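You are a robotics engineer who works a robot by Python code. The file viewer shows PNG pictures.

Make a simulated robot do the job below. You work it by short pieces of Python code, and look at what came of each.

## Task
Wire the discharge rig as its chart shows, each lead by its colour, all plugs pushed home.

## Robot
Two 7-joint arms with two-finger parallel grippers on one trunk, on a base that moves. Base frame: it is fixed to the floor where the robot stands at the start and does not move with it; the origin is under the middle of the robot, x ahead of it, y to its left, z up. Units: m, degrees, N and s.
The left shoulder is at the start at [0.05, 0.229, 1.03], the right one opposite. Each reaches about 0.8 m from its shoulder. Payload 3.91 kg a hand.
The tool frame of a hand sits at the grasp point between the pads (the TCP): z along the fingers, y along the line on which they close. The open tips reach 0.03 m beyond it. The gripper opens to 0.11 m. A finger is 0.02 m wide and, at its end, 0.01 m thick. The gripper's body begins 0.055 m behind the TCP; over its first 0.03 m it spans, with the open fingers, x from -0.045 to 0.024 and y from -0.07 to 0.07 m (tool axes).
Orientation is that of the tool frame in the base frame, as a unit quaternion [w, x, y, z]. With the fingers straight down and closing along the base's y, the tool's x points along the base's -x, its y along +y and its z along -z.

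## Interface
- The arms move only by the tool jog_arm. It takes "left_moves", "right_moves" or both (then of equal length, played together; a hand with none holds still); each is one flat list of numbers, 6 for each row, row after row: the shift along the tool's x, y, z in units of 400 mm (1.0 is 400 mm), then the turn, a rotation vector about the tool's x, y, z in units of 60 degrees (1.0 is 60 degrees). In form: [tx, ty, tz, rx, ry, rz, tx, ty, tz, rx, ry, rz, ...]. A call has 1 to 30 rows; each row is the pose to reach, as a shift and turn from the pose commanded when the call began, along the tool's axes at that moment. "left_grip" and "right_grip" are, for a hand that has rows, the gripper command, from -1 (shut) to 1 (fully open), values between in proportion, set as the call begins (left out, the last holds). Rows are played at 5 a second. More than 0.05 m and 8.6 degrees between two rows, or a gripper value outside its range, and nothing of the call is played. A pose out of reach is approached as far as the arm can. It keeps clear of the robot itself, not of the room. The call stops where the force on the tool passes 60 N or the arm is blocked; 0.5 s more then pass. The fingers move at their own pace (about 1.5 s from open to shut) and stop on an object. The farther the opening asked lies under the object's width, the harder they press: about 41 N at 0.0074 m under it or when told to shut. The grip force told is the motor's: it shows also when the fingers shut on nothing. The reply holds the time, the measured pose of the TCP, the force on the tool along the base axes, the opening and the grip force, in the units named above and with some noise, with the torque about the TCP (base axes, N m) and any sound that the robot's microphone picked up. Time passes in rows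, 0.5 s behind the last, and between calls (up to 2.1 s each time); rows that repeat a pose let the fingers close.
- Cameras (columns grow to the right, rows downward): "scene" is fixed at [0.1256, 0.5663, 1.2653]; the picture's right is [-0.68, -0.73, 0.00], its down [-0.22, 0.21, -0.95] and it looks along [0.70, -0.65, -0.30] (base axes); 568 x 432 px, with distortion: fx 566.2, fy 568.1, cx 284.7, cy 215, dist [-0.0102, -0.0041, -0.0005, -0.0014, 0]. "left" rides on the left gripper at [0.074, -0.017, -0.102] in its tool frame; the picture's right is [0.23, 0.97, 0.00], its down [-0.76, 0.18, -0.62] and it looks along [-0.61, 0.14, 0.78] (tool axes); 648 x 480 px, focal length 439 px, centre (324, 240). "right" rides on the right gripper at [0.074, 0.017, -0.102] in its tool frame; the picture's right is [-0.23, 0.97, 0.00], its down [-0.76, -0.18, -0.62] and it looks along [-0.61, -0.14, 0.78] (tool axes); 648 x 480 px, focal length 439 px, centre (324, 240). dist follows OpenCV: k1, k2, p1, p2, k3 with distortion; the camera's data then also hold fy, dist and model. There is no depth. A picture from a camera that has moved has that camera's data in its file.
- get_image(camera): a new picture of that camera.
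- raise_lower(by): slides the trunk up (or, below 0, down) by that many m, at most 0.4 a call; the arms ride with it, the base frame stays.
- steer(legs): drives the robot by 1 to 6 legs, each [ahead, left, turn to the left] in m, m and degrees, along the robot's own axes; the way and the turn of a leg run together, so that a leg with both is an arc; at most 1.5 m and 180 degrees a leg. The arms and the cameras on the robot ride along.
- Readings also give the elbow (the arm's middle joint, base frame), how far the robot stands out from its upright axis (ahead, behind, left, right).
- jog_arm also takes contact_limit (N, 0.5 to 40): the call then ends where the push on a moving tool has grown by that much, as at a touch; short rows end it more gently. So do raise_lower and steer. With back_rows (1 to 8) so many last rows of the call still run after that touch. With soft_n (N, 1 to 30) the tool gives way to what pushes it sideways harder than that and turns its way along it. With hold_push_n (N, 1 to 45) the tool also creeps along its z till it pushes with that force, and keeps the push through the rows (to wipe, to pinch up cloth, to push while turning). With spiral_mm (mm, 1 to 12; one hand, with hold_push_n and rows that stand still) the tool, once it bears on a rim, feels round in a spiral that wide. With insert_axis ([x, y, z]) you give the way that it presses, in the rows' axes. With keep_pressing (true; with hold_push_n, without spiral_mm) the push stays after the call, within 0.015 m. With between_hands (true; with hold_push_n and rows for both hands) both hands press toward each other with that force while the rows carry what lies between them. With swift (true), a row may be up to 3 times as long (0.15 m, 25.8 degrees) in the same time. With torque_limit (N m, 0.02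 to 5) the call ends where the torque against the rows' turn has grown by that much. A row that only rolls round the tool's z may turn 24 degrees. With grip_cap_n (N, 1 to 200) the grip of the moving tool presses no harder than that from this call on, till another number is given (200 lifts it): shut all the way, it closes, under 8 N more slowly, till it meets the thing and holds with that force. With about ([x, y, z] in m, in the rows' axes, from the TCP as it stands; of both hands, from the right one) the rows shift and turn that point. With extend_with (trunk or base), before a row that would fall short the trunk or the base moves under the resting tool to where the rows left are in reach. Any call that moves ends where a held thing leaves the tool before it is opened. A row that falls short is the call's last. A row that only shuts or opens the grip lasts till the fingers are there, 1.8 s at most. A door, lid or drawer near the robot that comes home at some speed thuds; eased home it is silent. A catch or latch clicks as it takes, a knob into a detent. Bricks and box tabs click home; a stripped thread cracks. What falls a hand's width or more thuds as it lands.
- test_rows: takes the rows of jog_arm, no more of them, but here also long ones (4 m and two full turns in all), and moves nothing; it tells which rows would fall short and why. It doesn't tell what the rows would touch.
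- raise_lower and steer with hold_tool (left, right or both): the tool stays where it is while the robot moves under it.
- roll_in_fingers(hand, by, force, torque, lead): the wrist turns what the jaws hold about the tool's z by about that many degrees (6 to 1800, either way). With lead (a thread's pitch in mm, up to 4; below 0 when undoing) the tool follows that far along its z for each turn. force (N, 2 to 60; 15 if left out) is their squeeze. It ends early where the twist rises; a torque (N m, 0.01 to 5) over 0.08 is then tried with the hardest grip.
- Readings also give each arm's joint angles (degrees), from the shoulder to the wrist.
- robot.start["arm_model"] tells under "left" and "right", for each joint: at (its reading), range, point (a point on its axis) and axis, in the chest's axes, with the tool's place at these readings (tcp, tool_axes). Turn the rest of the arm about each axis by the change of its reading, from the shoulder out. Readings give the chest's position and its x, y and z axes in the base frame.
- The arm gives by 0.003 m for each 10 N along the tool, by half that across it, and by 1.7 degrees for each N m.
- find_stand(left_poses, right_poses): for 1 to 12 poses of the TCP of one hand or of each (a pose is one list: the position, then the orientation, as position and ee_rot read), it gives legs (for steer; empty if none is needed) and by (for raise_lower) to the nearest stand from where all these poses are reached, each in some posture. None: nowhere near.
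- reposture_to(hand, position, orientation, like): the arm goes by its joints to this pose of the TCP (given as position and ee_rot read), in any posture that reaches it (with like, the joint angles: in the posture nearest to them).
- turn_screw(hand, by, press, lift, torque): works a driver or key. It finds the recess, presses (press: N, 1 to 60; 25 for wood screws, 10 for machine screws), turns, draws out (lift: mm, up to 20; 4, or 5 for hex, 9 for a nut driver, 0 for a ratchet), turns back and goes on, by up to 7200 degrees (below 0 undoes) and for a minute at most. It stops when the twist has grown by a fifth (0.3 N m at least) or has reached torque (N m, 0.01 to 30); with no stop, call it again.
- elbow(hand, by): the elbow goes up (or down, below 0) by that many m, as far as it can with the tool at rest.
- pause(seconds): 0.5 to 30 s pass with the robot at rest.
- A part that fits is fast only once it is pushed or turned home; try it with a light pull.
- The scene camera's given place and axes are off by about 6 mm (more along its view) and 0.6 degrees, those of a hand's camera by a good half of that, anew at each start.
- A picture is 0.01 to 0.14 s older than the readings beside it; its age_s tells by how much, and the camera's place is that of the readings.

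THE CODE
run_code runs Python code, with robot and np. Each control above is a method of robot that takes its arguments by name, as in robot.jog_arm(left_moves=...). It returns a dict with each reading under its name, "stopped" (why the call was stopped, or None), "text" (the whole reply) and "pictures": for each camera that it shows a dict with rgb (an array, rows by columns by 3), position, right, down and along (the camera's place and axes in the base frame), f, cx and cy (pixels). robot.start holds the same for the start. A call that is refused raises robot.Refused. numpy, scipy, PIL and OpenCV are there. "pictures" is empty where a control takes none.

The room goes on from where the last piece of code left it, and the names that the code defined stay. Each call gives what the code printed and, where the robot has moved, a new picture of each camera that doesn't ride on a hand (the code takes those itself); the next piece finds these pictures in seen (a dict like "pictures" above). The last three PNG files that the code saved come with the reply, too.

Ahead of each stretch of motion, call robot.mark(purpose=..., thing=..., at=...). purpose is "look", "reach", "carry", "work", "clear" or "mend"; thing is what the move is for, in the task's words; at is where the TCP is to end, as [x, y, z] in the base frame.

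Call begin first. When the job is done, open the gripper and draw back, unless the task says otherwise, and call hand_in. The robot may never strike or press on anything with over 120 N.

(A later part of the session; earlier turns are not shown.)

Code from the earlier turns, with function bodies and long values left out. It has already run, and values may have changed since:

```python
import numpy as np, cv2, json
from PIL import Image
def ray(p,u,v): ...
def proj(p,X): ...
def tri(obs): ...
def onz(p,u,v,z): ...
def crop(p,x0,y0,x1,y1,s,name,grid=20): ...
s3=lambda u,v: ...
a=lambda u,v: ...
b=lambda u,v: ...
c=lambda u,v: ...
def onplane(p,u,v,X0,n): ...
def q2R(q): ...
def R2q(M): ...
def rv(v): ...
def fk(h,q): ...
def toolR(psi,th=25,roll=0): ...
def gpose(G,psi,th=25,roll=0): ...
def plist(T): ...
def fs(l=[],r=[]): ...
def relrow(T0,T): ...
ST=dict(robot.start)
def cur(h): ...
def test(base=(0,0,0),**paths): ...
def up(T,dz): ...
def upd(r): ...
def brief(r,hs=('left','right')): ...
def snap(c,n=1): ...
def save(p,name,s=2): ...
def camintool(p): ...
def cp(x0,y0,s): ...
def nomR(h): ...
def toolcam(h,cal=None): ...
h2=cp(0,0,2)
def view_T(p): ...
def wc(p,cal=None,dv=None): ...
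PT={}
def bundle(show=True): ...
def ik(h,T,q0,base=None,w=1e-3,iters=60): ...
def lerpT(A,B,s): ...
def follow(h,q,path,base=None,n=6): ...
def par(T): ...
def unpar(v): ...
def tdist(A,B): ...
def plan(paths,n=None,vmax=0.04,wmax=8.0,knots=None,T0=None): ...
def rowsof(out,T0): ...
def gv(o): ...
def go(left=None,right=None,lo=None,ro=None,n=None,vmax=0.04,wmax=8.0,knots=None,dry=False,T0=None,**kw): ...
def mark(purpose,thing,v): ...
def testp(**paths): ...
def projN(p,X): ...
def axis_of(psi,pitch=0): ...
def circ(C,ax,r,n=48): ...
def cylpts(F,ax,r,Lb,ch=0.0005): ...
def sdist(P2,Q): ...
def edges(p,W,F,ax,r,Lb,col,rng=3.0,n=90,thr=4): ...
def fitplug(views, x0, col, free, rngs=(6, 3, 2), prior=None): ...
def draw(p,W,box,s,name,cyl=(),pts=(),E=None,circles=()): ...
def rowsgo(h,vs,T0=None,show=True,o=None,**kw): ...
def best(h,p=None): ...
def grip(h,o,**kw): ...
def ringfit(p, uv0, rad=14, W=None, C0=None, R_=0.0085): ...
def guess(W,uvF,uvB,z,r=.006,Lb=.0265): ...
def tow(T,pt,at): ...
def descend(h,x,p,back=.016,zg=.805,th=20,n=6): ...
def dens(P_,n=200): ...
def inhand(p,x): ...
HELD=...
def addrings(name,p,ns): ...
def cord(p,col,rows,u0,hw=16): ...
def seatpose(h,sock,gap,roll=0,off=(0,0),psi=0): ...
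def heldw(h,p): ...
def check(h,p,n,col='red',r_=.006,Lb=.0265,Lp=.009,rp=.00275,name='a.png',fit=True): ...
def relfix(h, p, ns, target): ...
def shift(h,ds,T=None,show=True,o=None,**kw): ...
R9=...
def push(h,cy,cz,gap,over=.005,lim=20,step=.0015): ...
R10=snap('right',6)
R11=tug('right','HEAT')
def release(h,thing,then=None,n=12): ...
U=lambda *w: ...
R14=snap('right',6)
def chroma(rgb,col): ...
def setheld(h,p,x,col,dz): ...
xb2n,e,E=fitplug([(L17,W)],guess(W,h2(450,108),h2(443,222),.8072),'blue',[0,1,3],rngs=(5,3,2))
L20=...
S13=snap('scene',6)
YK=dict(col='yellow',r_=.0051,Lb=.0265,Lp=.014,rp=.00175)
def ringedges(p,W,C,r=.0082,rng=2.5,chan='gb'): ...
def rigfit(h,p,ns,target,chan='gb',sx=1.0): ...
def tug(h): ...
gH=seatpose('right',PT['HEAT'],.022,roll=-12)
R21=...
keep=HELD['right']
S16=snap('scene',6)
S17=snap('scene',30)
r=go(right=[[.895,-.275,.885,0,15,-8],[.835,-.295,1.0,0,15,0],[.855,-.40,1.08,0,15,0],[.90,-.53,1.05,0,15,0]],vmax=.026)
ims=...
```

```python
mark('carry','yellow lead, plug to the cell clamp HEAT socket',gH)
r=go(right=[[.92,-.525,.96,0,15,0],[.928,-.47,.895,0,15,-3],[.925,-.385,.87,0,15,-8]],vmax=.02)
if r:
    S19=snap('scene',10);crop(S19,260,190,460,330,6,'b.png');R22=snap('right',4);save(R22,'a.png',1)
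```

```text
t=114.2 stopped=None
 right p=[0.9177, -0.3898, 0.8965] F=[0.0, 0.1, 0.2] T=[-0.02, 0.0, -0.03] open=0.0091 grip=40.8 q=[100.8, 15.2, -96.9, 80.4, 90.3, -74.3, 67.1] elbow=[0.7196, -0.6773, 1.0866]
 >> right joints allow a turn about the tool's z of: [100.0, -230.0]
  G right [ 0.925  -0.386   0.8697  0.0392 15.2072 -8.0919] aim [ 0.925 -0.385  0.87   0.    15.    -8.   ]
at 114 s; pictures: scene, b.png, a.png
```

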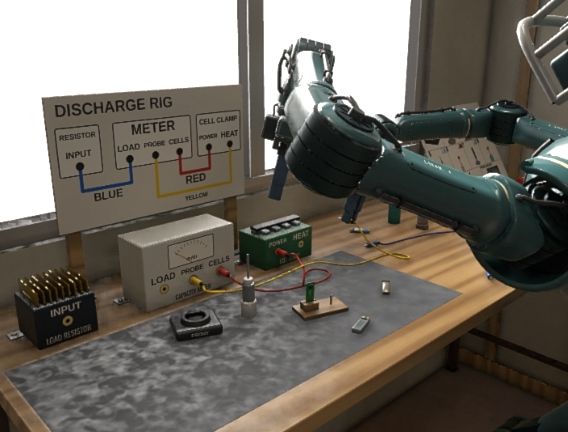

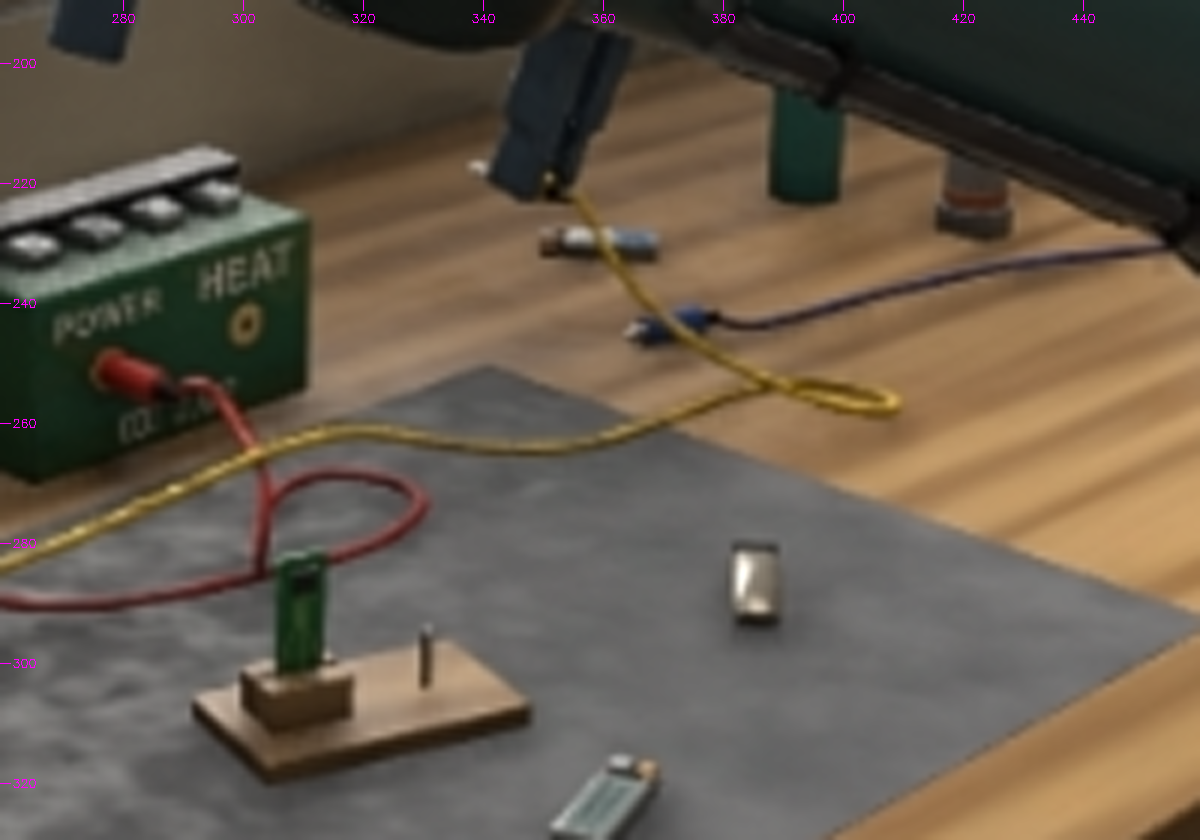

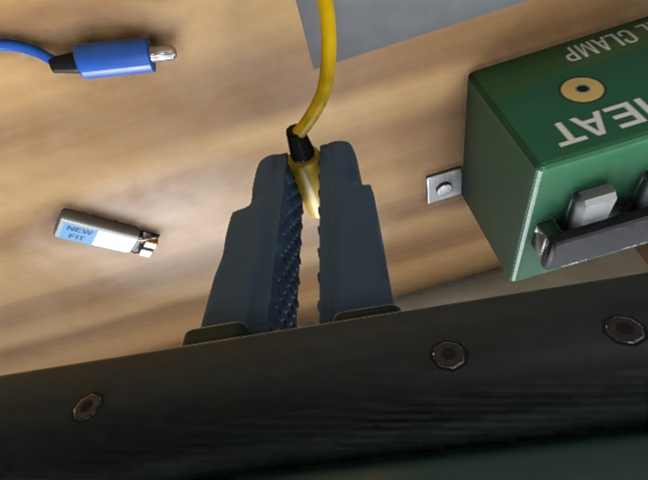

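```python
r=go(right=[[.921,-.31,.848,0,15,-11],gH],vmax=.014)
if r:
    R23=snap('right',8);m=rigfit('right',R23,['HEAT','POWER'],'HEAT');check('right',R23,'HEAT',fit=False,**YK);S20=snap('scene',10);crop(S20,260,190,460,330,6,'b.png')
```

```text
t=116.7 stopped=None
 right p=[0.9128, -0.2732, 0.863] F=[-0.6, -0.1, -0.4] T=[-0.01, -0.02, -0.01] open=0.0091 grip=41.4 q=[94.8, -3.3, -96.0, 63.7, 87.8, -70.3, 70.0] elbow=[0.7307, -0.5774, 1.0586]
 >> right joints allow a turn about the tool's z of: [100.0, -240.0]
  G right [  0.9198  -0.2677   0.8365  -0.2285  14.5263 -11.8289] aim [  0.9207  -0.2672   0.835   -0.      14.8143 -12.    ]
offset [-0.17  0.87 -0.05 -0.  ] {'HEAT': 9, 'POWER': 49} res 0.12 miss y,z [ 1.45 -1.15] gap 20.9
plug front [ 0.9371 -0.268   0.8379] axis [ 1.     -0.0042 -0.0053] socket [ 0.9581 -0.2675  0.8367]
miss y,z mm [ 0.61 -1.06] gap 21.1
at 117 s; pictures: scene, a.png, b.png
```

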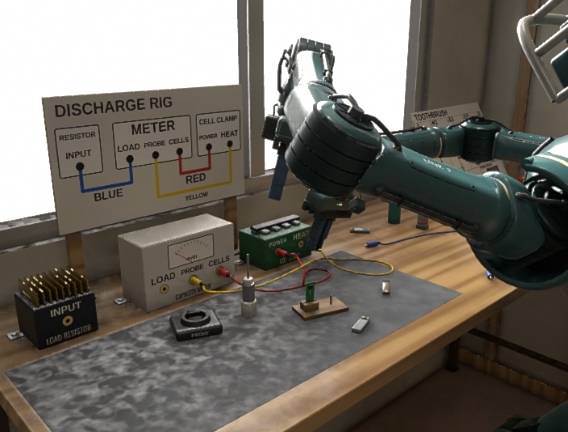

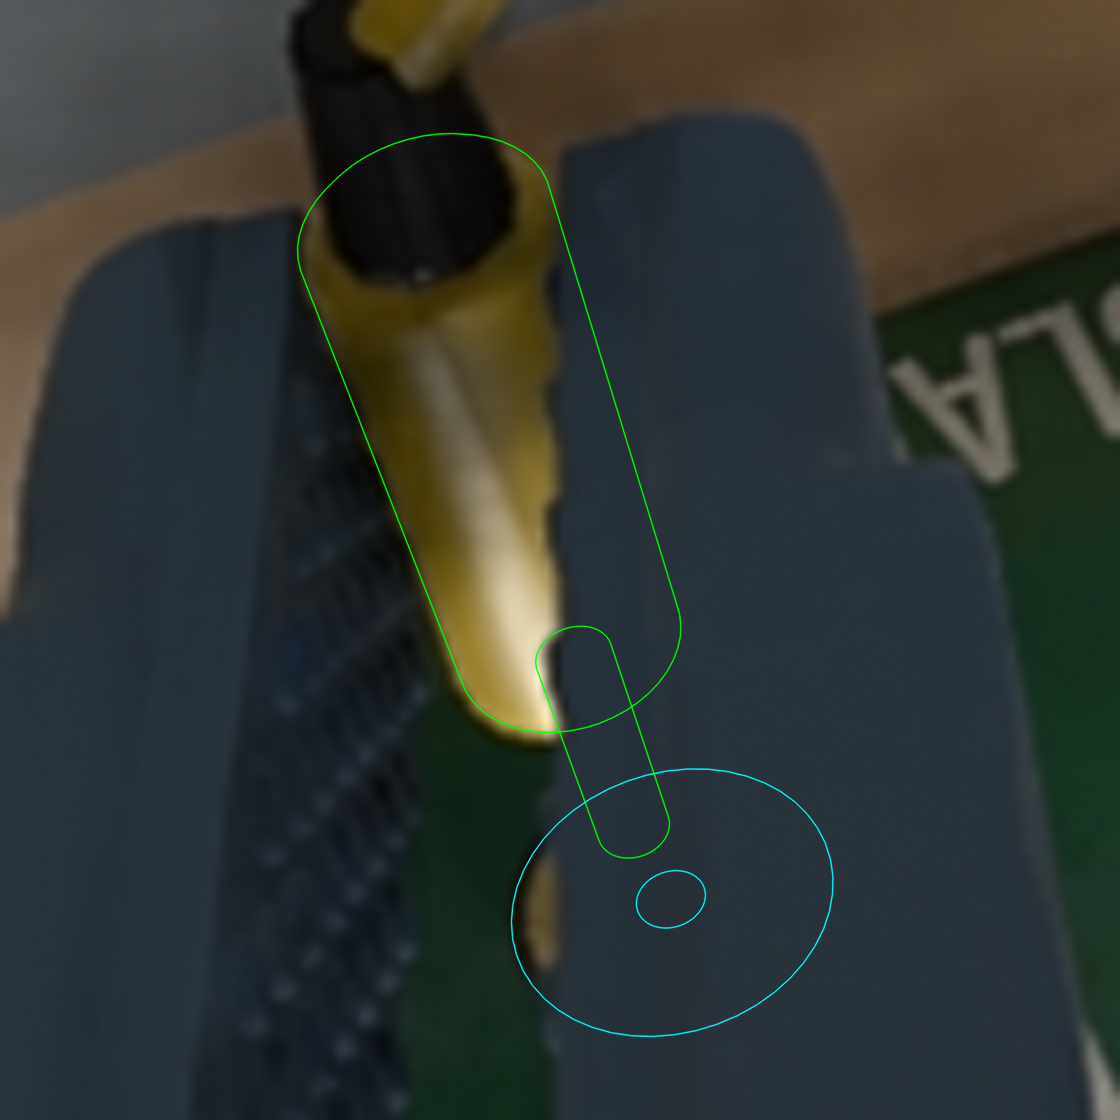

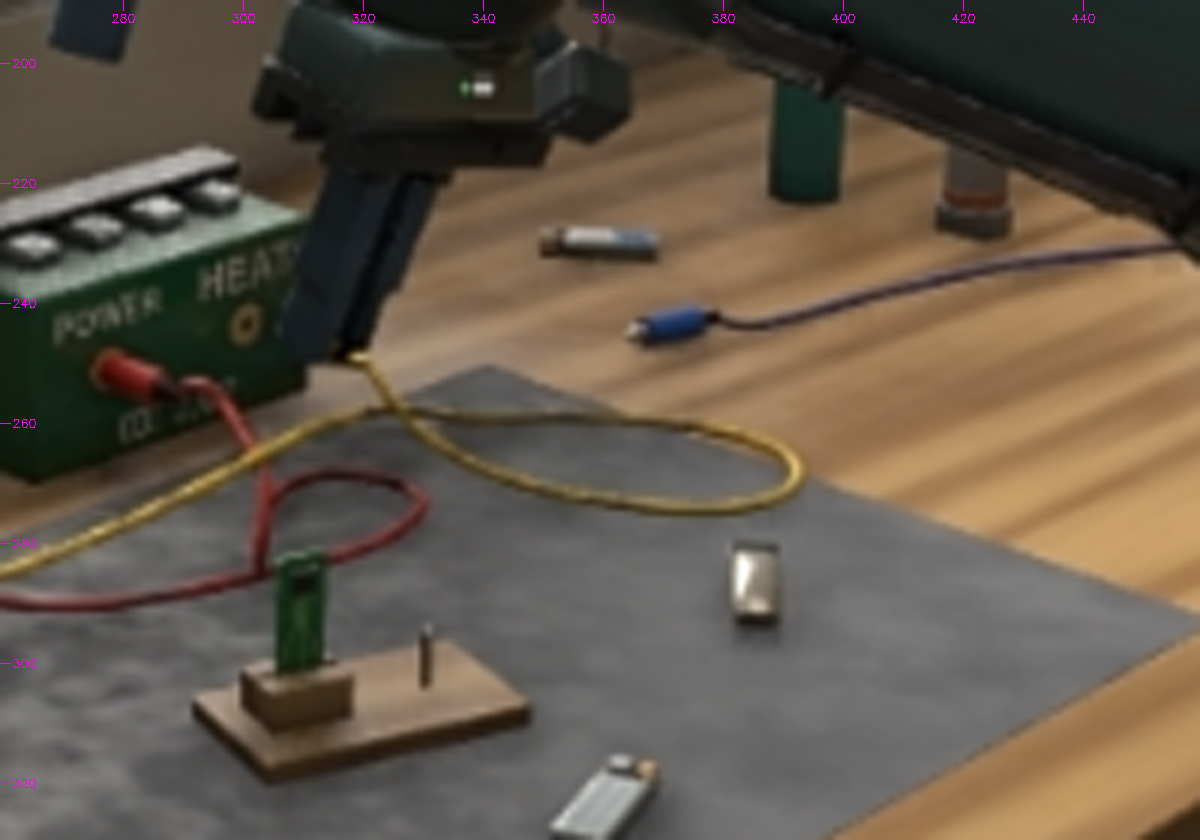

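```python
mark('work','yellow lead, plug into the cell clamp HEAT socket',seatpose('right',PT['HEAT'],0,roll=-12))
r=push('right',.0012,-.0011,.0207,over=.005,lim=18)
R24=snap('right',8);rigfit('right',R24,['HEAT','POWER'],'HEAT');check('right',R24,'HEAT',fit=False,**YK)
```

```text
t=120.2 stopped=None
 right p=[0.9346, -0.2707, 0.8632] F=[-11.1, -4.9, 3.3] T=[-0.14, 0.13, -0.08] open=0.0091 grip=41.1 q=[94.6, -6.5, -96.4, 54.9, 90.6, -70.5, 64.0] elbow=[0.7266, -0.5571, 1.0587]
 >> right joints allow a turn about the tool's z of: [110.0, -230.0]
 >> heard: snap
  G [  0.9414  -0.2653   0.8366  -0.4474  13.9194 -11.4977]
offset [-0.43  1.32  0.41  0.01] {'HEAT': 14, 'POWER': 49} res 0.11 miss y,z [-0.05 -0.97] gap 0.6
plug front [ 0.9571 -0.2661  0.8381] axis [ 0.9999 -0.0044 -0.0153] socket [ 0.9581 -0.2675  0.8367]
miss y,z mm [-1.37 -1.38] gap 1.0
at 120 s; pictures: scene, a.png
```

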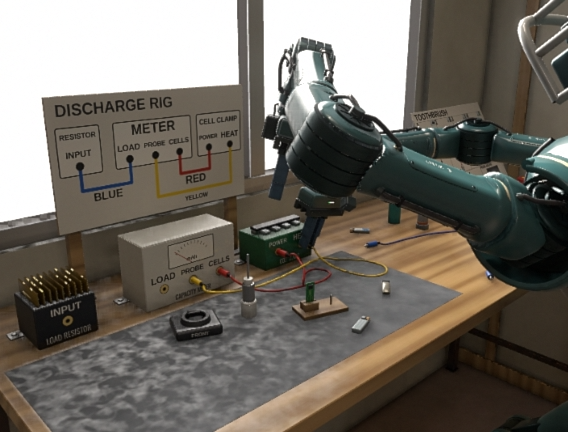

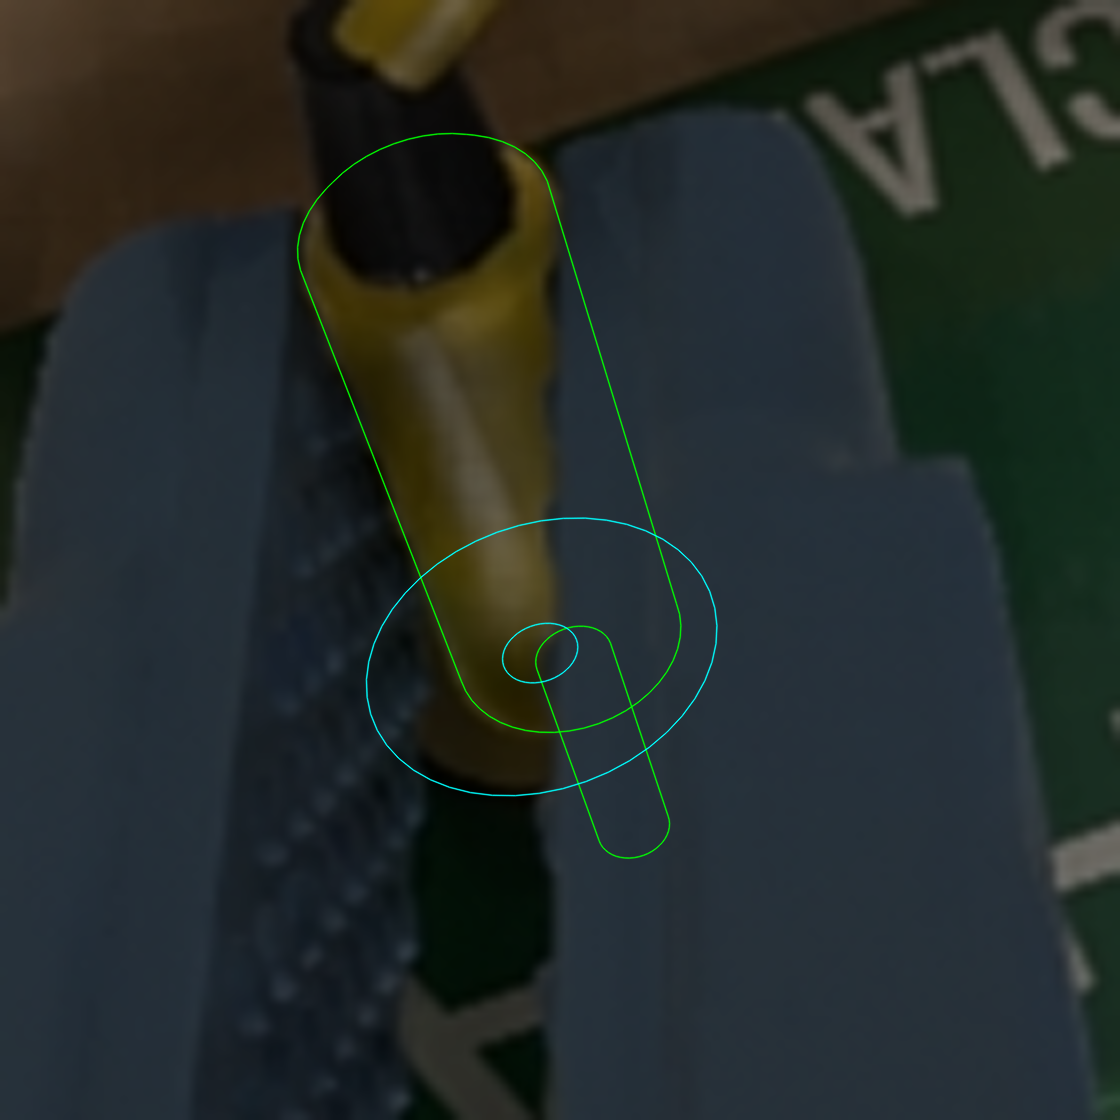

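```python
R25=tug('right');rigfit('right',R25,['HEAT','POWER'],'HEAT')
W=wc(R22)
xb1,e,_=fitplug([(R22,W)],guess(W,(152,55),(77,60),.8072),'blue',[0,1,3],rngs=(5,3,2));print(xb1,e)
WS=wc(S20);print(proj(WS,xb2n[:3]));crop(S20,465,255,510,295,12,'a.png',10)
```

```text
t=121.1 stopped=None
 right p=[0.9343, -0.2709, 0.8629] F=[0.0, 1.2, -1.0] T=[0.01, 0.04, 0.03] open=0.0091 grip=41.1 q=[94.7, -5.8, -96.4, 56.4, 89.9, -69.9, 64.9] elbow=[0.7249, -0.5616, 1.0552]
 >> right joints allow a turn about the tool's z of: [100.0, -230.0]
  G [  0.9413  -0.2654   0.8364  -0.2285  14.5263 -11.8289]
offset [-0.73  0.8   0.74 -0.03] {'HEAT': 16, 'POWER': 49} res 0.16 miss y,z [-0.18 -0.7 ] gap 0.3
[ 0.9017 -0.4311  0.8072 77.311   0.      0.006   0.0265] 0.2585091635341996
[490.1304 277.001 ]
at 121 s; pictures: scene, a.png
```

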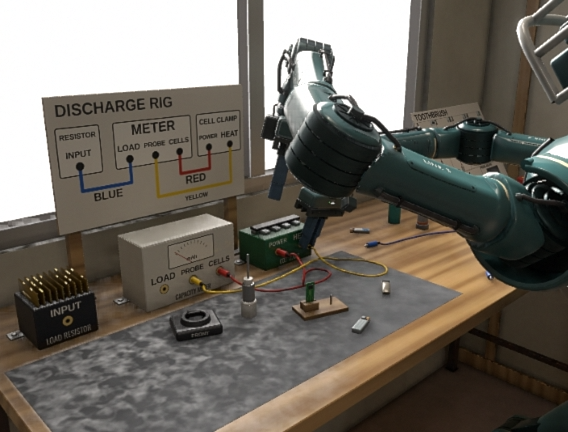

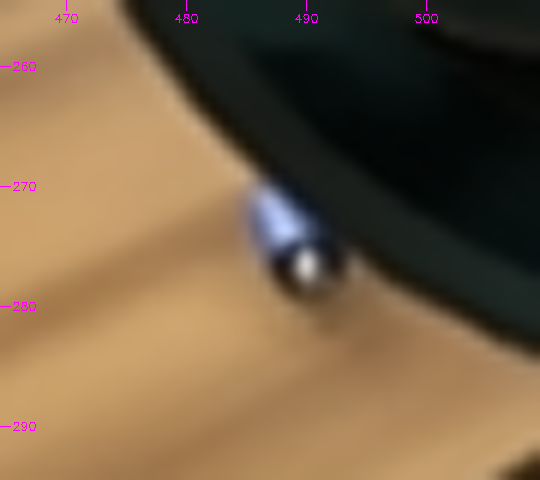

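```python
r=shift('right',[[-.0011,0,0]]*2)
R26=snap('right',8);m=rigfit('right',R26,['HEAT','POWER'],'HEAT')
print(ringfit(R25,proj(wc(R25),PT['POWER']),C0=PT['POWER'])[0],ringfit(R26,proj(wc(R26),PT['POWER']),C0=PT['POWER'])[0])
if ST['right_wrist_force'][0]>1.5 and m[2]<.001:
    r=release('right','yellow lead, plug in HEAT')
    R27=snap('right',6);save(R27,'a.png')
```

```text
t=121.6 stopped=None
 right p=[0.9342, -0.2709, 0.8627] F=[2.6, 1.0, -0.7] T=[0.02, -0.04, 0.02] open=0.0091 grip=41.1 q=[94.7, -5.6, -96.5, 56.9, 89.6, -69.7, 65.3] elbow=[0.73, -0.5646, 1.056]
 >> right joints allow a turn about the tool's z of: [100.0, -230.0]
  G [  0.9414  -0.2653   0.8362  -0.0727  14.7857 -11.9365]
offset [-0.33  0.68  0.34  0.  ] {'HEAT': 17, 'POWER': 49} res 0.12 miss y,z [-0.04 -0.82] gap 0.5
(np.float64(499.5390215849554), np.float64(142.6742820258002)) (np.float64(499.43614898806925), np.float64(142.57437444042245))
t=123.7 stopped=None
 right p=[0.9216, -0.2727, 0.9207] F=[-0.2, 0.7, -0.2] T=[0.02, -0.01, 0.03] open=0.0303 grip=0.1 q=[100.8, -4.3, -93.7, 59.9, 93.1, -74.6, 66.6] elbow=[0.725, -0.5707, 1.0881]
 >> right joints allow a turn about the tool's z of: [100.0, -230.0]
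  G [  0.9288  -0.2671   0.8942  -0.2766  14.8783 -12.0775]
at 124 s; pictures: scene, a.png
```

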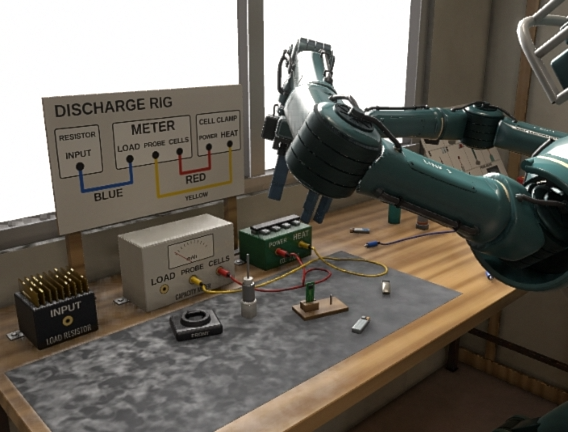

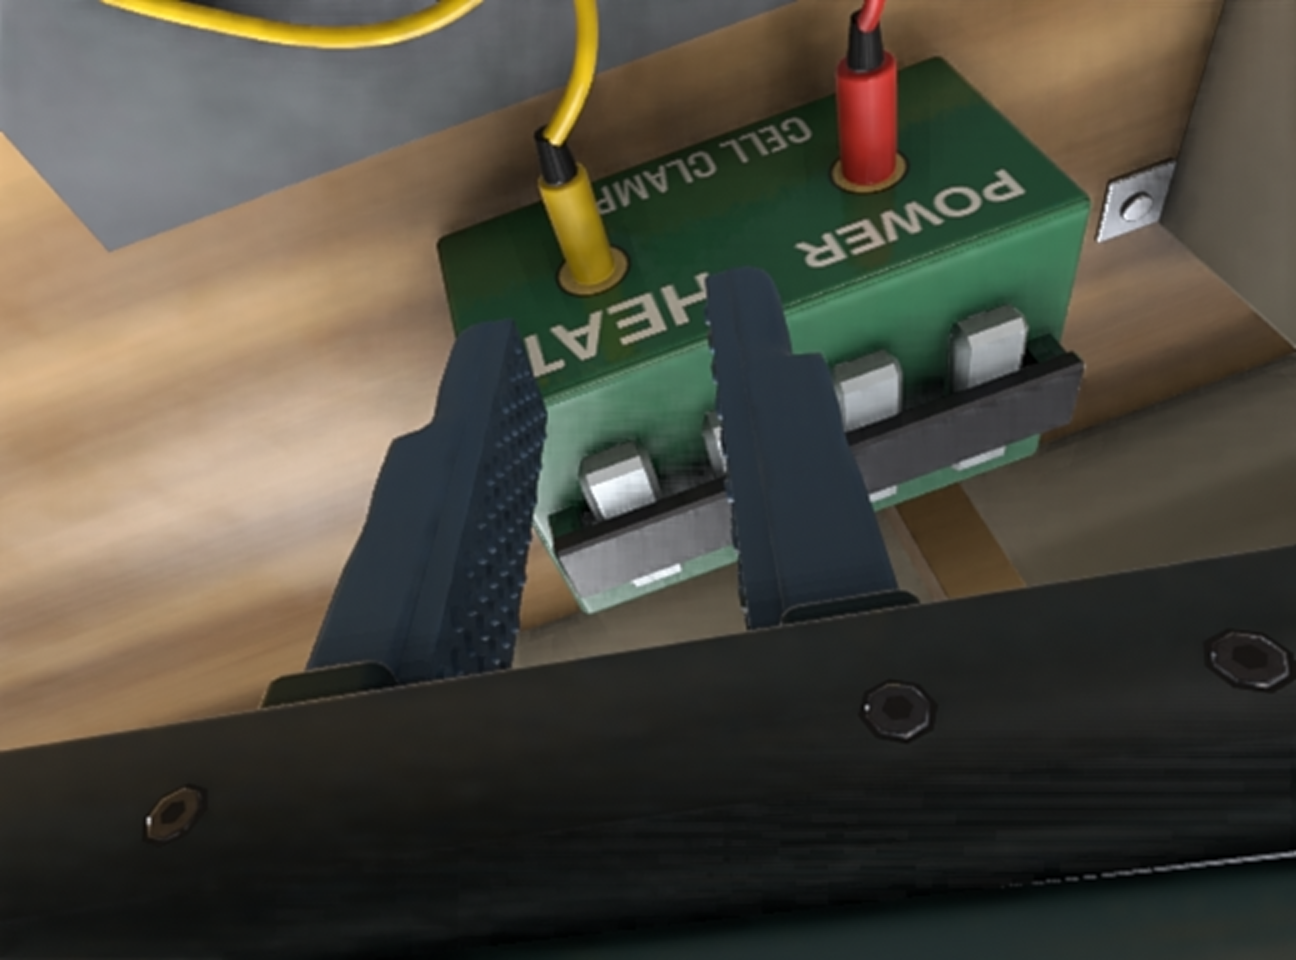

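```python
g1=np.array([*(xb1[:3]-.015*axis_of(xb1[3])),xb1[3],15,0]);g1[2]=.805
g2=np.array([*(xb2n[:3]-.0165*axis_of(xb2n[3])),xb2n[3],20,0]);g2[2]=.805
mark('reach','blue lead, both plugs',g2)
H=np.array([0,0,.05,0,0,0])
r=go(right=[[.79,-.42,.96,50,16,-4],[.67,-.485,.92,100,19,0],g2+H],left=[[.83,-.13,1.01,55,15,0],[.885,-.33,.95,70,15,0],g1+H],knots={'right':[.42,.76,1],'left':[.42,.76,1]},vmax=.034)
if r:
    L28=snap('left',6);R28=snap('right',6);save(L28,'a.png');save(R28,'b.png')
```

```text
t=128.6 stopped=None
 left p=[0.8966, -0.453, 0.8805] F=[0.1, 0.3, 0.5] T=[-0.01, -0.02, -0.04] open=0.0299 grip=0.0 q=[105.0, -17.0, -114.5, 44.4, 110.0, -92.0, 133.9] elbow=[0.7046, -0.2642, 1.0972]
 right p=[0.6277, -0.4881, 0.8838] F=[-0.1, -0.3, 0.4] T=[-0.01, 0.01, -0.02] open=0.0303 grip=0.1 q=[87.0, 49.0, -79.6, 137.1, 107.5, -82.0, -39.6] elbow=[0.6392, -0.8324, 1.0253]
 >> left joints allow a turn about the tool's z of: [300.0, -40.0]
 >> right joints allow a turn about the tool's z of: [250.0, -130.0]
  G left [ 0.8982 -0.4457  0.8535 77.3235 15.4352 -0.162 ] aim [ 0.8984 -0.4458  0.855  77.311  15.      0.    ]
  G right [  0.6218  -0.4808   0.8574 127.5718  19.6685  -0.4502] aim [  0.6222  -0.4807   0.855  127.3428  20.       0.    ]
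at 129 s; pictures: scene, a.png, b.png
```

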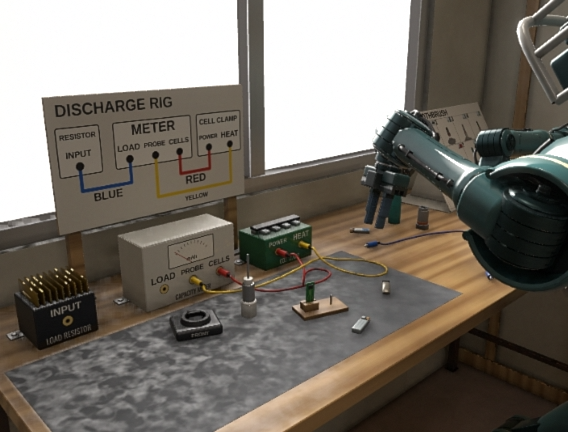

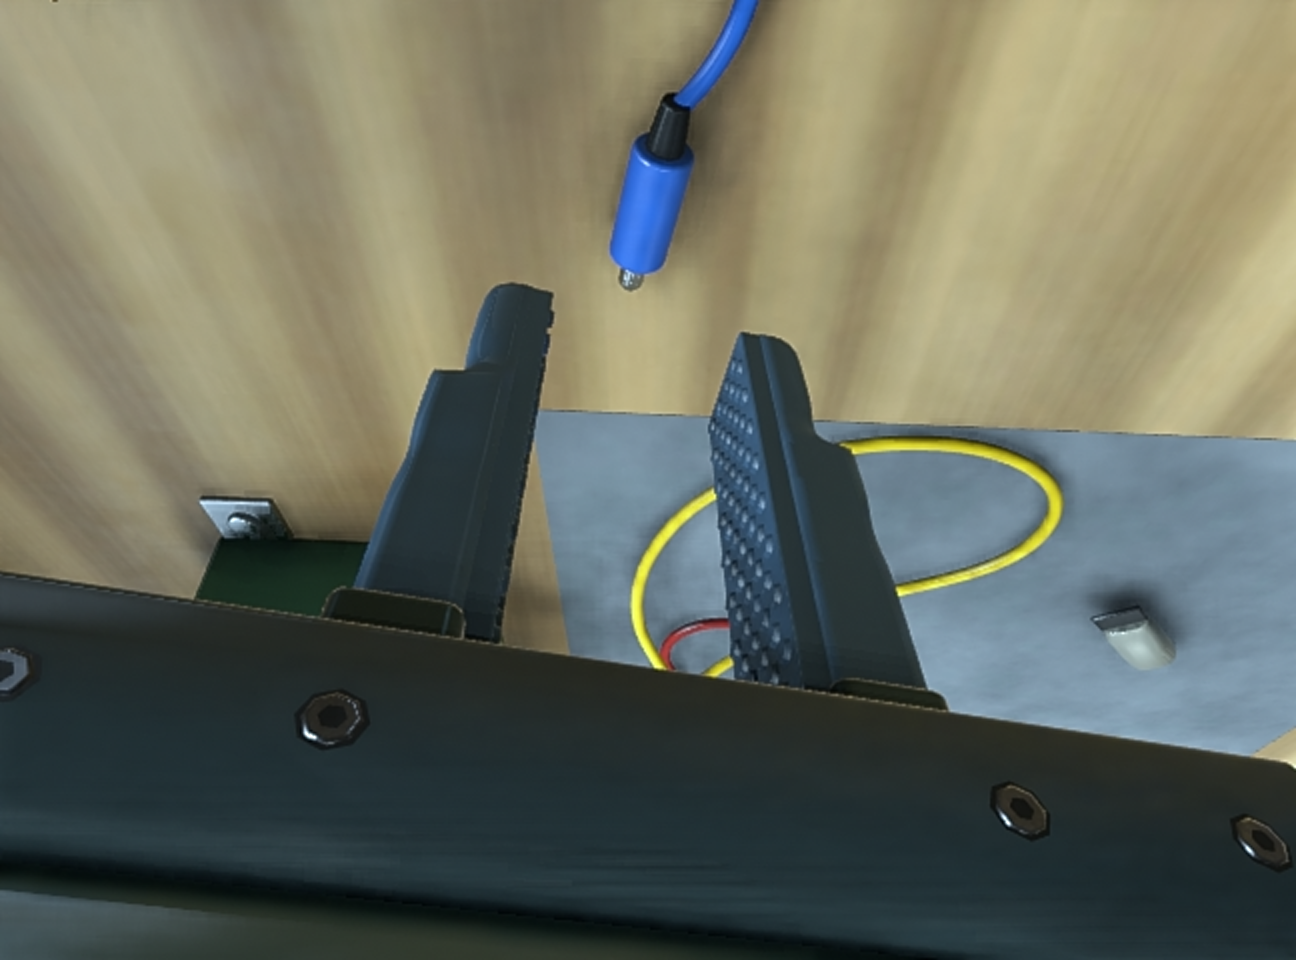

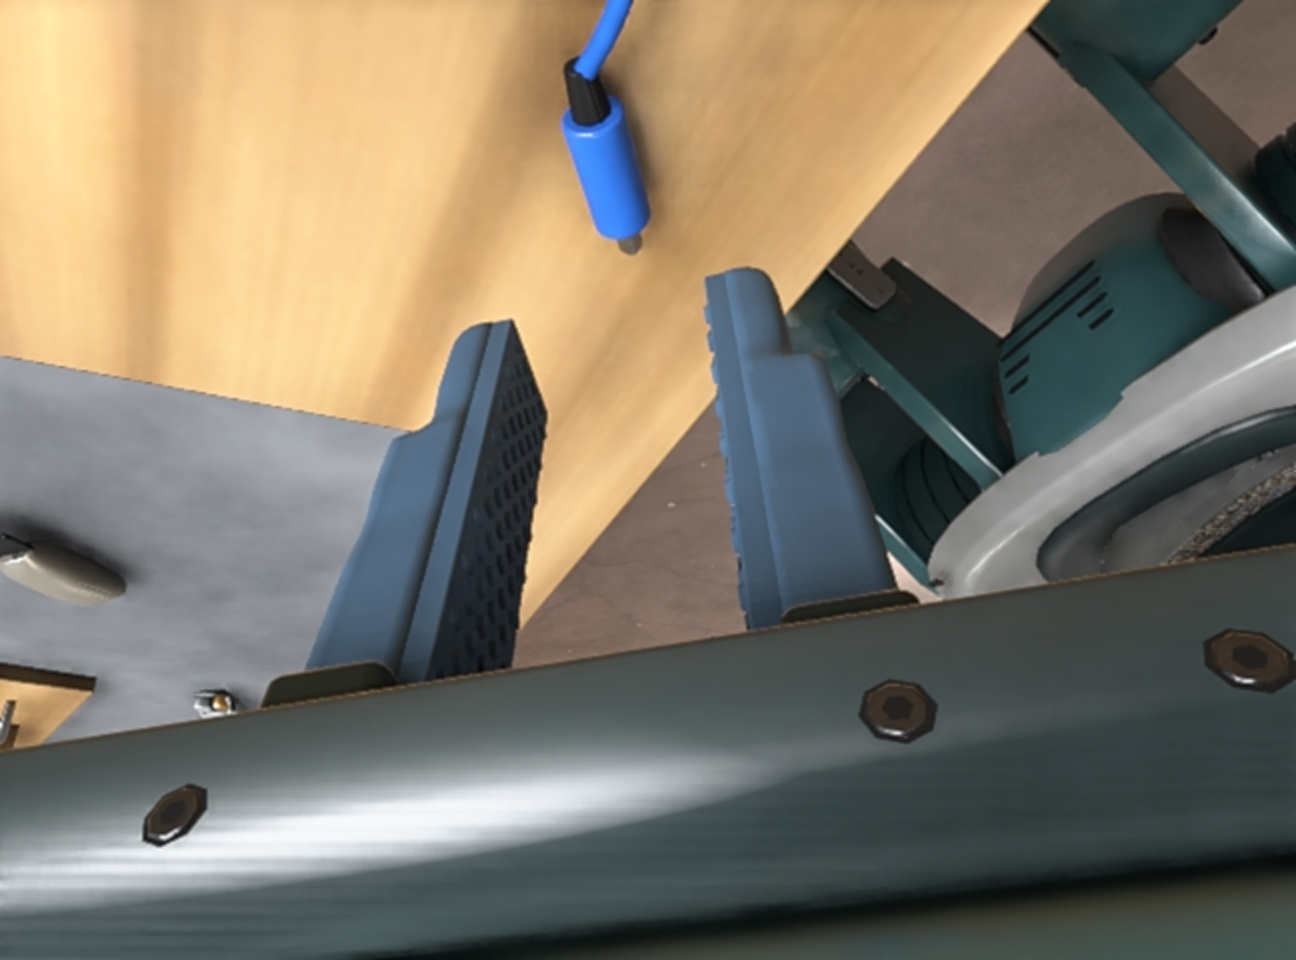

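```python
W=wc(L28);xl,e,_=fitplug([(L28,W)],guess(W,h2(636,253),h2(664,152),.8072),'blue',[0,1,3],rngs=(5,3,2));print(xl,e)
sl,e,_=fitplug([(L28,W)],xl,'blue',[0,1,2,3],rngs=(3,2));print(' size',sl,e)
W=wc(R28);xr,e,_=fitplug([(R28,W)],guess(W,h2(624,218),h2(592,118),.8072),'blue',[0,1,3],rngs=(5,3,2));print(xr,e)
sr,e,_=fitplug([(R28,W)],xr,'blue',[0,1,2,3],rngs=(3,2));print(' size',sr,e)
T0={'left':view_T(L28),'right':view_T(R28)};out={}
ss=1-(1-np.linspace(0,1,8)[1:])**2
for h,x,back,th,zg in(('left',xl,.015,15,.8043),('right',xr,.0165,20,.8066)):
    v0=par(T0[h]);g=np.array([*(x[:3]-back*axis_of(x[3])),x[3],th,0]);g[2]=zg;print(h,v0,g);out[h]=[unpar(v0+(g-v0)*s) for s in ss]
r=upd(robot.jog_arm(**rowsof(out,T0)));brief(r)
L29=snap('left',6);R29=snap('right',6)
for h,p,x in(('left',L29,xl),('right',R29,xr)):
    x,e,_=fitplug([(p,wc(p))],x,'blue',[0,1,3],rngs=(6,4,3,2));s,e2,_=fitplug([(p,wc(p))],x,'blue',[0,1,2,3],rngs=(3,2));print(h,par(view_T(p)),'\n ',x,e,inhand(p,x),'\n  size',s,e2,inhand(p,s))
    if h=='left': xl=x
    else: xr=x
Image.fromarray(np.hstack([cv2.resize(p['rgb'][90:280,200:440],None,fx=3,fy=3,interpolation=cv2.INTER_CUBIC) for p in(L29,R29)])).save('a.png')
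```

```text
[ 0.9011 -0.4301  0.8072 77.7519  0.      0.006   0.0265] 0.19874548394835756
 size [ 0.9011 -0.4305  0.8077 77.688   0.      0.006   0.0265] 0.16564960190615352
[  0.6121  -0.4672   0.8072 127.3075   0.       0.006    0.0265] 0.1291863889238698
 size [  0.6126  -0.468    0.8082 127.2314   0.       0.006    0.0265] 0.12890149077674096
left [ 0.8981 -0.4451  0.8531 77.3294 15.3136 -0.122 ] [ 0.8979 -0.4448  0.8043 77.7519 15.      0.    ]
right [  0.6227  -0.4807   0.8573 127.6022  19.7054  -0.4826] [  0.6221  -0.4803   0.8066 127.3075  20.       0.    ]
t=130.6 stopped=None
 left p=[0.8964, -0.4522, 0.8315] F=[0.6, 0.0, -0.3] T=[0.0, -0.02, -0.01] open=0.0299 grip=0.0 q=[100.0, -17.1, -117.5, 45.3, 108.2, -86.7, 136.1] elbow=[0.711, -0.2665, 1.0732]
 right p=[0.6281, -0.4885, 0.8326] F=[0.4, -0.8, 0.2] T=[0.01, 0.06, 0.04] open=0.0303 grip=0.1 q=[79.6, 50.1, -85.1, 137.5, 96.6, -77.4, -41.4] elbow=[0.6344, -0.8391, 0.9995]
 >> left joints allow a turn about the tool's z of: [300.0, -40.0]
 >> right joints allow a turn about the tool's z of: [210.0, -130.0]
left [ 0.8985 -0.4447  0.8047 77.9373 15.0174  0.1772] 
  [ 0.9008 -0.4303  0.8072 77.7174  0.      0.006   0.0265] 0.12586398958659117 (array([-0.0148,  0.0008,  0.0294]), array([-0.9658, -0.0038,  0.2591])) 
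  size [ 0.9007 -0.4305  0.8074 77.6871  0.      0.006   0.0265] 0.12663716791263457 (array([-0.0146,  0.0008,  0.0291]), array([-0.9658, -0.0044,  0.2591]))
right [  0.6221  -0.4807   0.8069 127.0576  20.3537  -0.1168] 
  [  0.6119  -0.4673   0.8072 127.5118   0.       0.006    0.0265] 0.22729693331021394 (array([-0.0158,  0.0001,  0.0336]), array([-0.9375,  0.0079,  0.3478])) 
  size [  0.6124  -0.4682   0.8078 127.4382   0.       0.006    0.0265] 0.19263735548983973 (array([-0.0152,  0.0002,  0.0327]), array([-0.9375,  0.0066,  0.3478]))
at 131 s; pictures: scene, a.png
```

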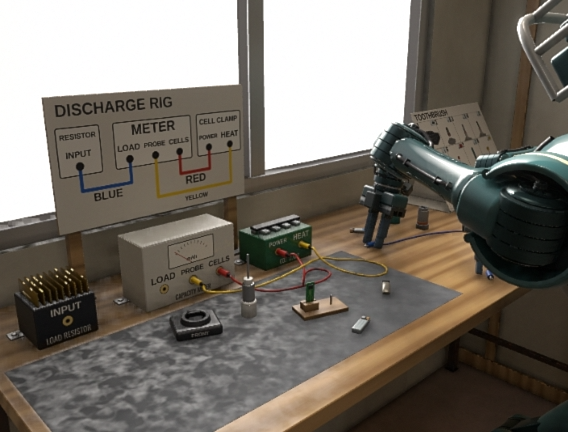

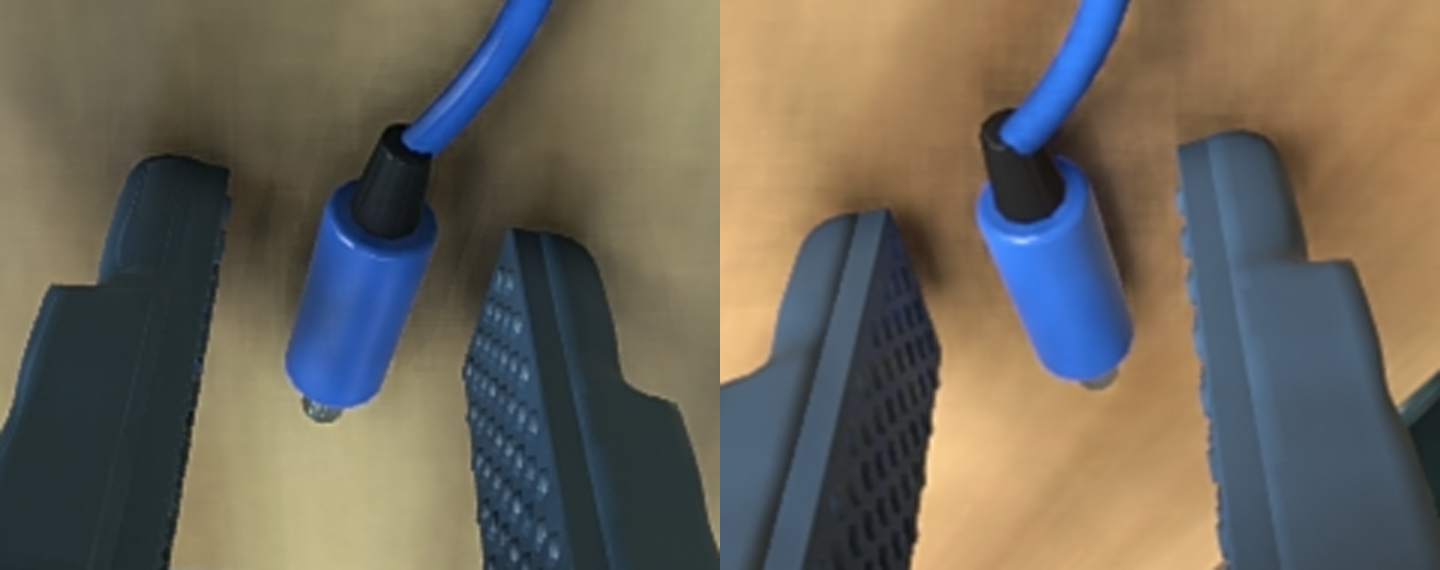

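```python
mv={}
for h,d in(('left',np.array([0,0,-.0007])+.0006*cur('left')[1][:,1]),('right',np.array([0,0,-.0014]))):
    mv[h+'_moves']=[float(v) for v in list(cur(h)[1].T@d/.4)+[0,0,0]]*3
r=upd(robot.jog_arm(**mv,left_grip=-1,right_grip=-1));brief(r)
L30=snap('left',6);R30=snap('right',6)
x,E=setheld('left',L30,xl,'blue',.0026);draw(L30,wc(L30),(240,110,400,260),5,'a.png',cyl=[(x[:3],axis_of(x[3]),x[5],x[6])],E=E[0])
x,E=setheld('right',R30,xr,'blue',.0020);draw(R30,wc(R30),(240,110,400,260),5,'b.png',cyl=[(x[:3],axis_of(x[3]),x[5],x[6])],E=E[0])
base=np.array([.35,0,ST['chest position'][2]])
for yb in (0.0,0.02):
    base[1]=yb
    follow('left',np.array([125,25,-95,100,110,-95,60.]),U([.80,.28,1.08,0,15,0],[.88,.40,1.0,0,15,0],[.86,.37,.9,0,15,0],[.945,.257,.834,0,15,0]),base)
    follow('right',np.array([125,40,-90,110,120,-100,60.]),U([.72,-.02,1.10,0,20,0],[.88,.09,1.02,0,20,0],[.943,.079,.834,0,20,0]),base)
```

```text
t=131.2 stopped=None
 left p=[0.8944, -0.4517, 0.8312] F=[-1.5, -1.4, 3.2] T=[-0.01, 0.08, 0.0] open=0.0107 grip=41.3 q=[100.1, -16.9, -117.5, 45.9, 108.2, -86.7, 136.5] elbow=[0.7091, -0.2626, 1.077]
 right p=[0.6269, -0.4878, 0.8323] F=[-0.1, 0.4, 1.0] T=[-0.01, 0.04, 0.01] open=0.0109 grip=40.8 q=[79.3, 50.5, -85.1, 137.9, 96.1, -77.0, -41.6] elbow=[0.628, -0.8415, 0.9967]
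 >> left joints allow a turn about the tool's z of: [310.0, -40.0]
 >> right joints allow a turn about the tool's z of: [210.0, -130.0]
[ 0.8999 -0.4295  0.8068 77.8832  0.      0.006   0.0265] 0.19241184313057147 [-0.016   0.      0.0296] [-0.9659 -0.0009  0.2589]
[  0.6127  -0.4687   0.8086 127.913    0.       0.006    0.0265] 0.2159134040640538 [-0.0144  0.0003  0.0312] [-0.9372  0.0146  0.3485]
[0.7928 0.28   1.107 ] [ 130.   55.  -95.   98.  107. -103.   45.] err 0.0 elbow [0.55 0.47 1.16]
[0.8728 0.4    1.027 ] [ 120.   60. -101.   81.   97.  -93.   21.] err 0.0 elbow [0.55 0.49 1.12]
[0.8528 0.37   0.927 ] [ 112.   66. -105.   97.   92.  -81.   31.] err 0.0 elbow [0.54 0.5  1.09]
[0.9378 0.257  0.861 ] [ 101.   42. -106.   81.   90.  -71.   40.] err 0.0 elbow [0.64 0.42 1.08]
[ 0.7104 -0.02    1.1263] [136.  19. -88. 101. 116. -95.  83.] err 0.0 elbow [ 0.61 -0.31  1.25]
[0.8704 0.09   1.0463] [120.  -7. -99.  60. 104. -87.  65.] err 0.0 elbow [ 0.67 -0.17  1.19]
[0.9334 0.079  0.8603] [ 101.   -8. -110.   54.   94.  -70.   64.] err 0.0 elbow [ 0.7  -0.16  1.09]
[0.7928 0.28   1.107 ] [ 130.   52.  -95.   99.  108. -102.   47.] err 0.0 elbow [0.56 0.48 1.17]
[0.8728 0.4    1.027 ] [ 120.   59. -101.   83.   97.  -93.   24.] err 0.0 elbow [0.56 0.5  1.12]
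[0.8528 0.37   0.927 ] [ 112.   64. -105.   99.   92.  -81.   34.] err 0.0 elbow [0.54 0.52 1.09]
[0.9378 0.257  0.861 ] [ 101.   40. -106.   81.   90.  -71.   42.] err 0.0 elbow [0.65 0.43 1.08]
[ 0.7104 -0.02    1.1263] [136.  23. -88. 103. 116. -96.  82.] err 0.0 elbow [ 0.6  -0.31  1.25]
[0.8704 0.09   1.0463] [120.  -3. -98.  64. 103. -87.  66.] err 0.0 elbow [ 0.67 -0.18  1.19]
[0.9334 0.079  0.8603] [ 101.   -4. -110.   59.   92.  -69.   65.] err 0.0 elbow [ 0.7  -0.17  1.09]
at 131 s; pictures: scene, a.png, b.png
```

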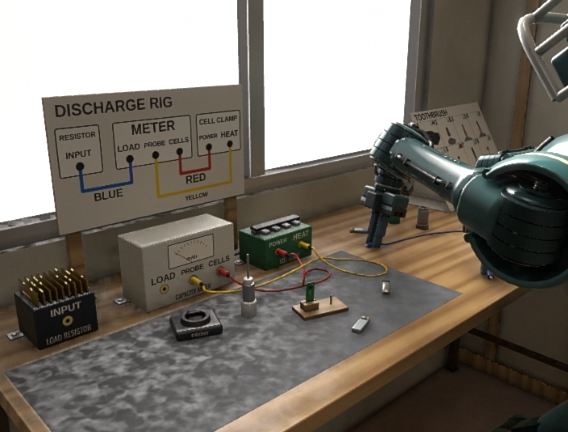

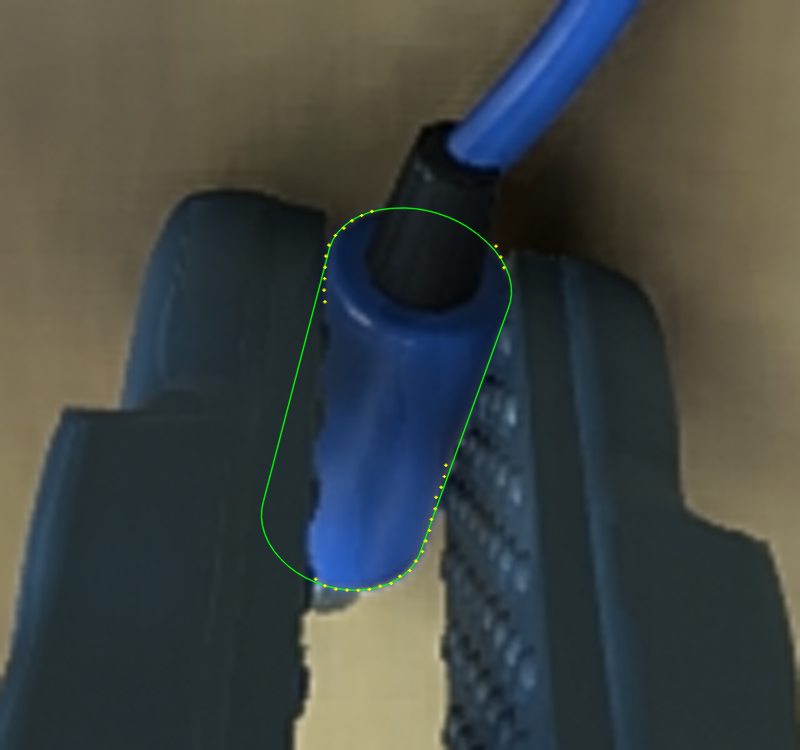

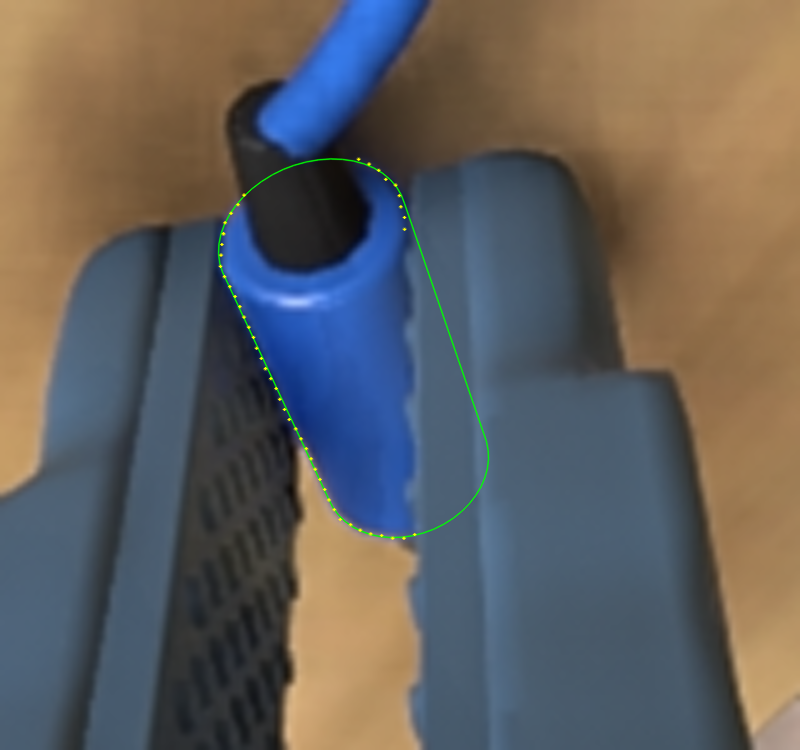

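```python
print(ST['stands out'])
mark('carry','blue lead',[.78,-.06,1.13,0,15,0])
r=go(left=[[.885,-.445,.89,75,15,0],[.82,-.36,1.06,48,15,0],[.78,-.06,1.13,0,15,0]],right=[[.628,-.492,.89,124,20,0],[.66,-.56,1.06,75,20,0],[.73,-.40,1.13,0,20,0]],knots={'left':[.15,.5,1],'right':[.15,.5,1]},n=26)
if r:
    print(r['stands out'])
    S21=snap('scene',6);crop(S21,240,60,520,340,4,'a.png')
```

```text
[0.58, 0.295, 0.295, 0.516]
t=136.9 stopped=None
 left p=[0.7758, -0.0599, 1.1568] F=[0.2, -0.3, -0.6] T=[0.01, -0.01, 0.01] open=0.0106 grip=40.7 q=[142.4, 58.6, -99.5, 94.5, 111.8, -110.8, 38.5] elbow=[0.5333, 0.0966, 1.1685]
 right p=[0.7203, -0.3993, 1.1543] F=[0.2, 0.7, -0.2] T=[0.0, 0.02, -0.01] open=0.0109 grip=41.2 q=[138.5, 17.3, -85.8, 95.8, 118.8, -99.4, 81.3] elbow=[0.6187, -0.6868, 1.2583]
 >> left joints allow a turn about the tool's z of: [210.0, -140.0]
 >> right joints allow a turn about the tool's z of: [110.0, -260.0]
  G left [ 0.783  -0.06    1.1297 -0.0295 14.8184  0.2272] aim [ 0.78 -0.06  1.13  0.   15.    0.  ]
  G right [ 0.7298 -0.3993  1.128   0.3187 19.9226  0.1723] aim [ 0.73 -0.4   1.13  0.   20.    0.  ]
[0.431, 0.295, 0.548, 0.357]
at 137 s; pictures: scene, a.png
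```

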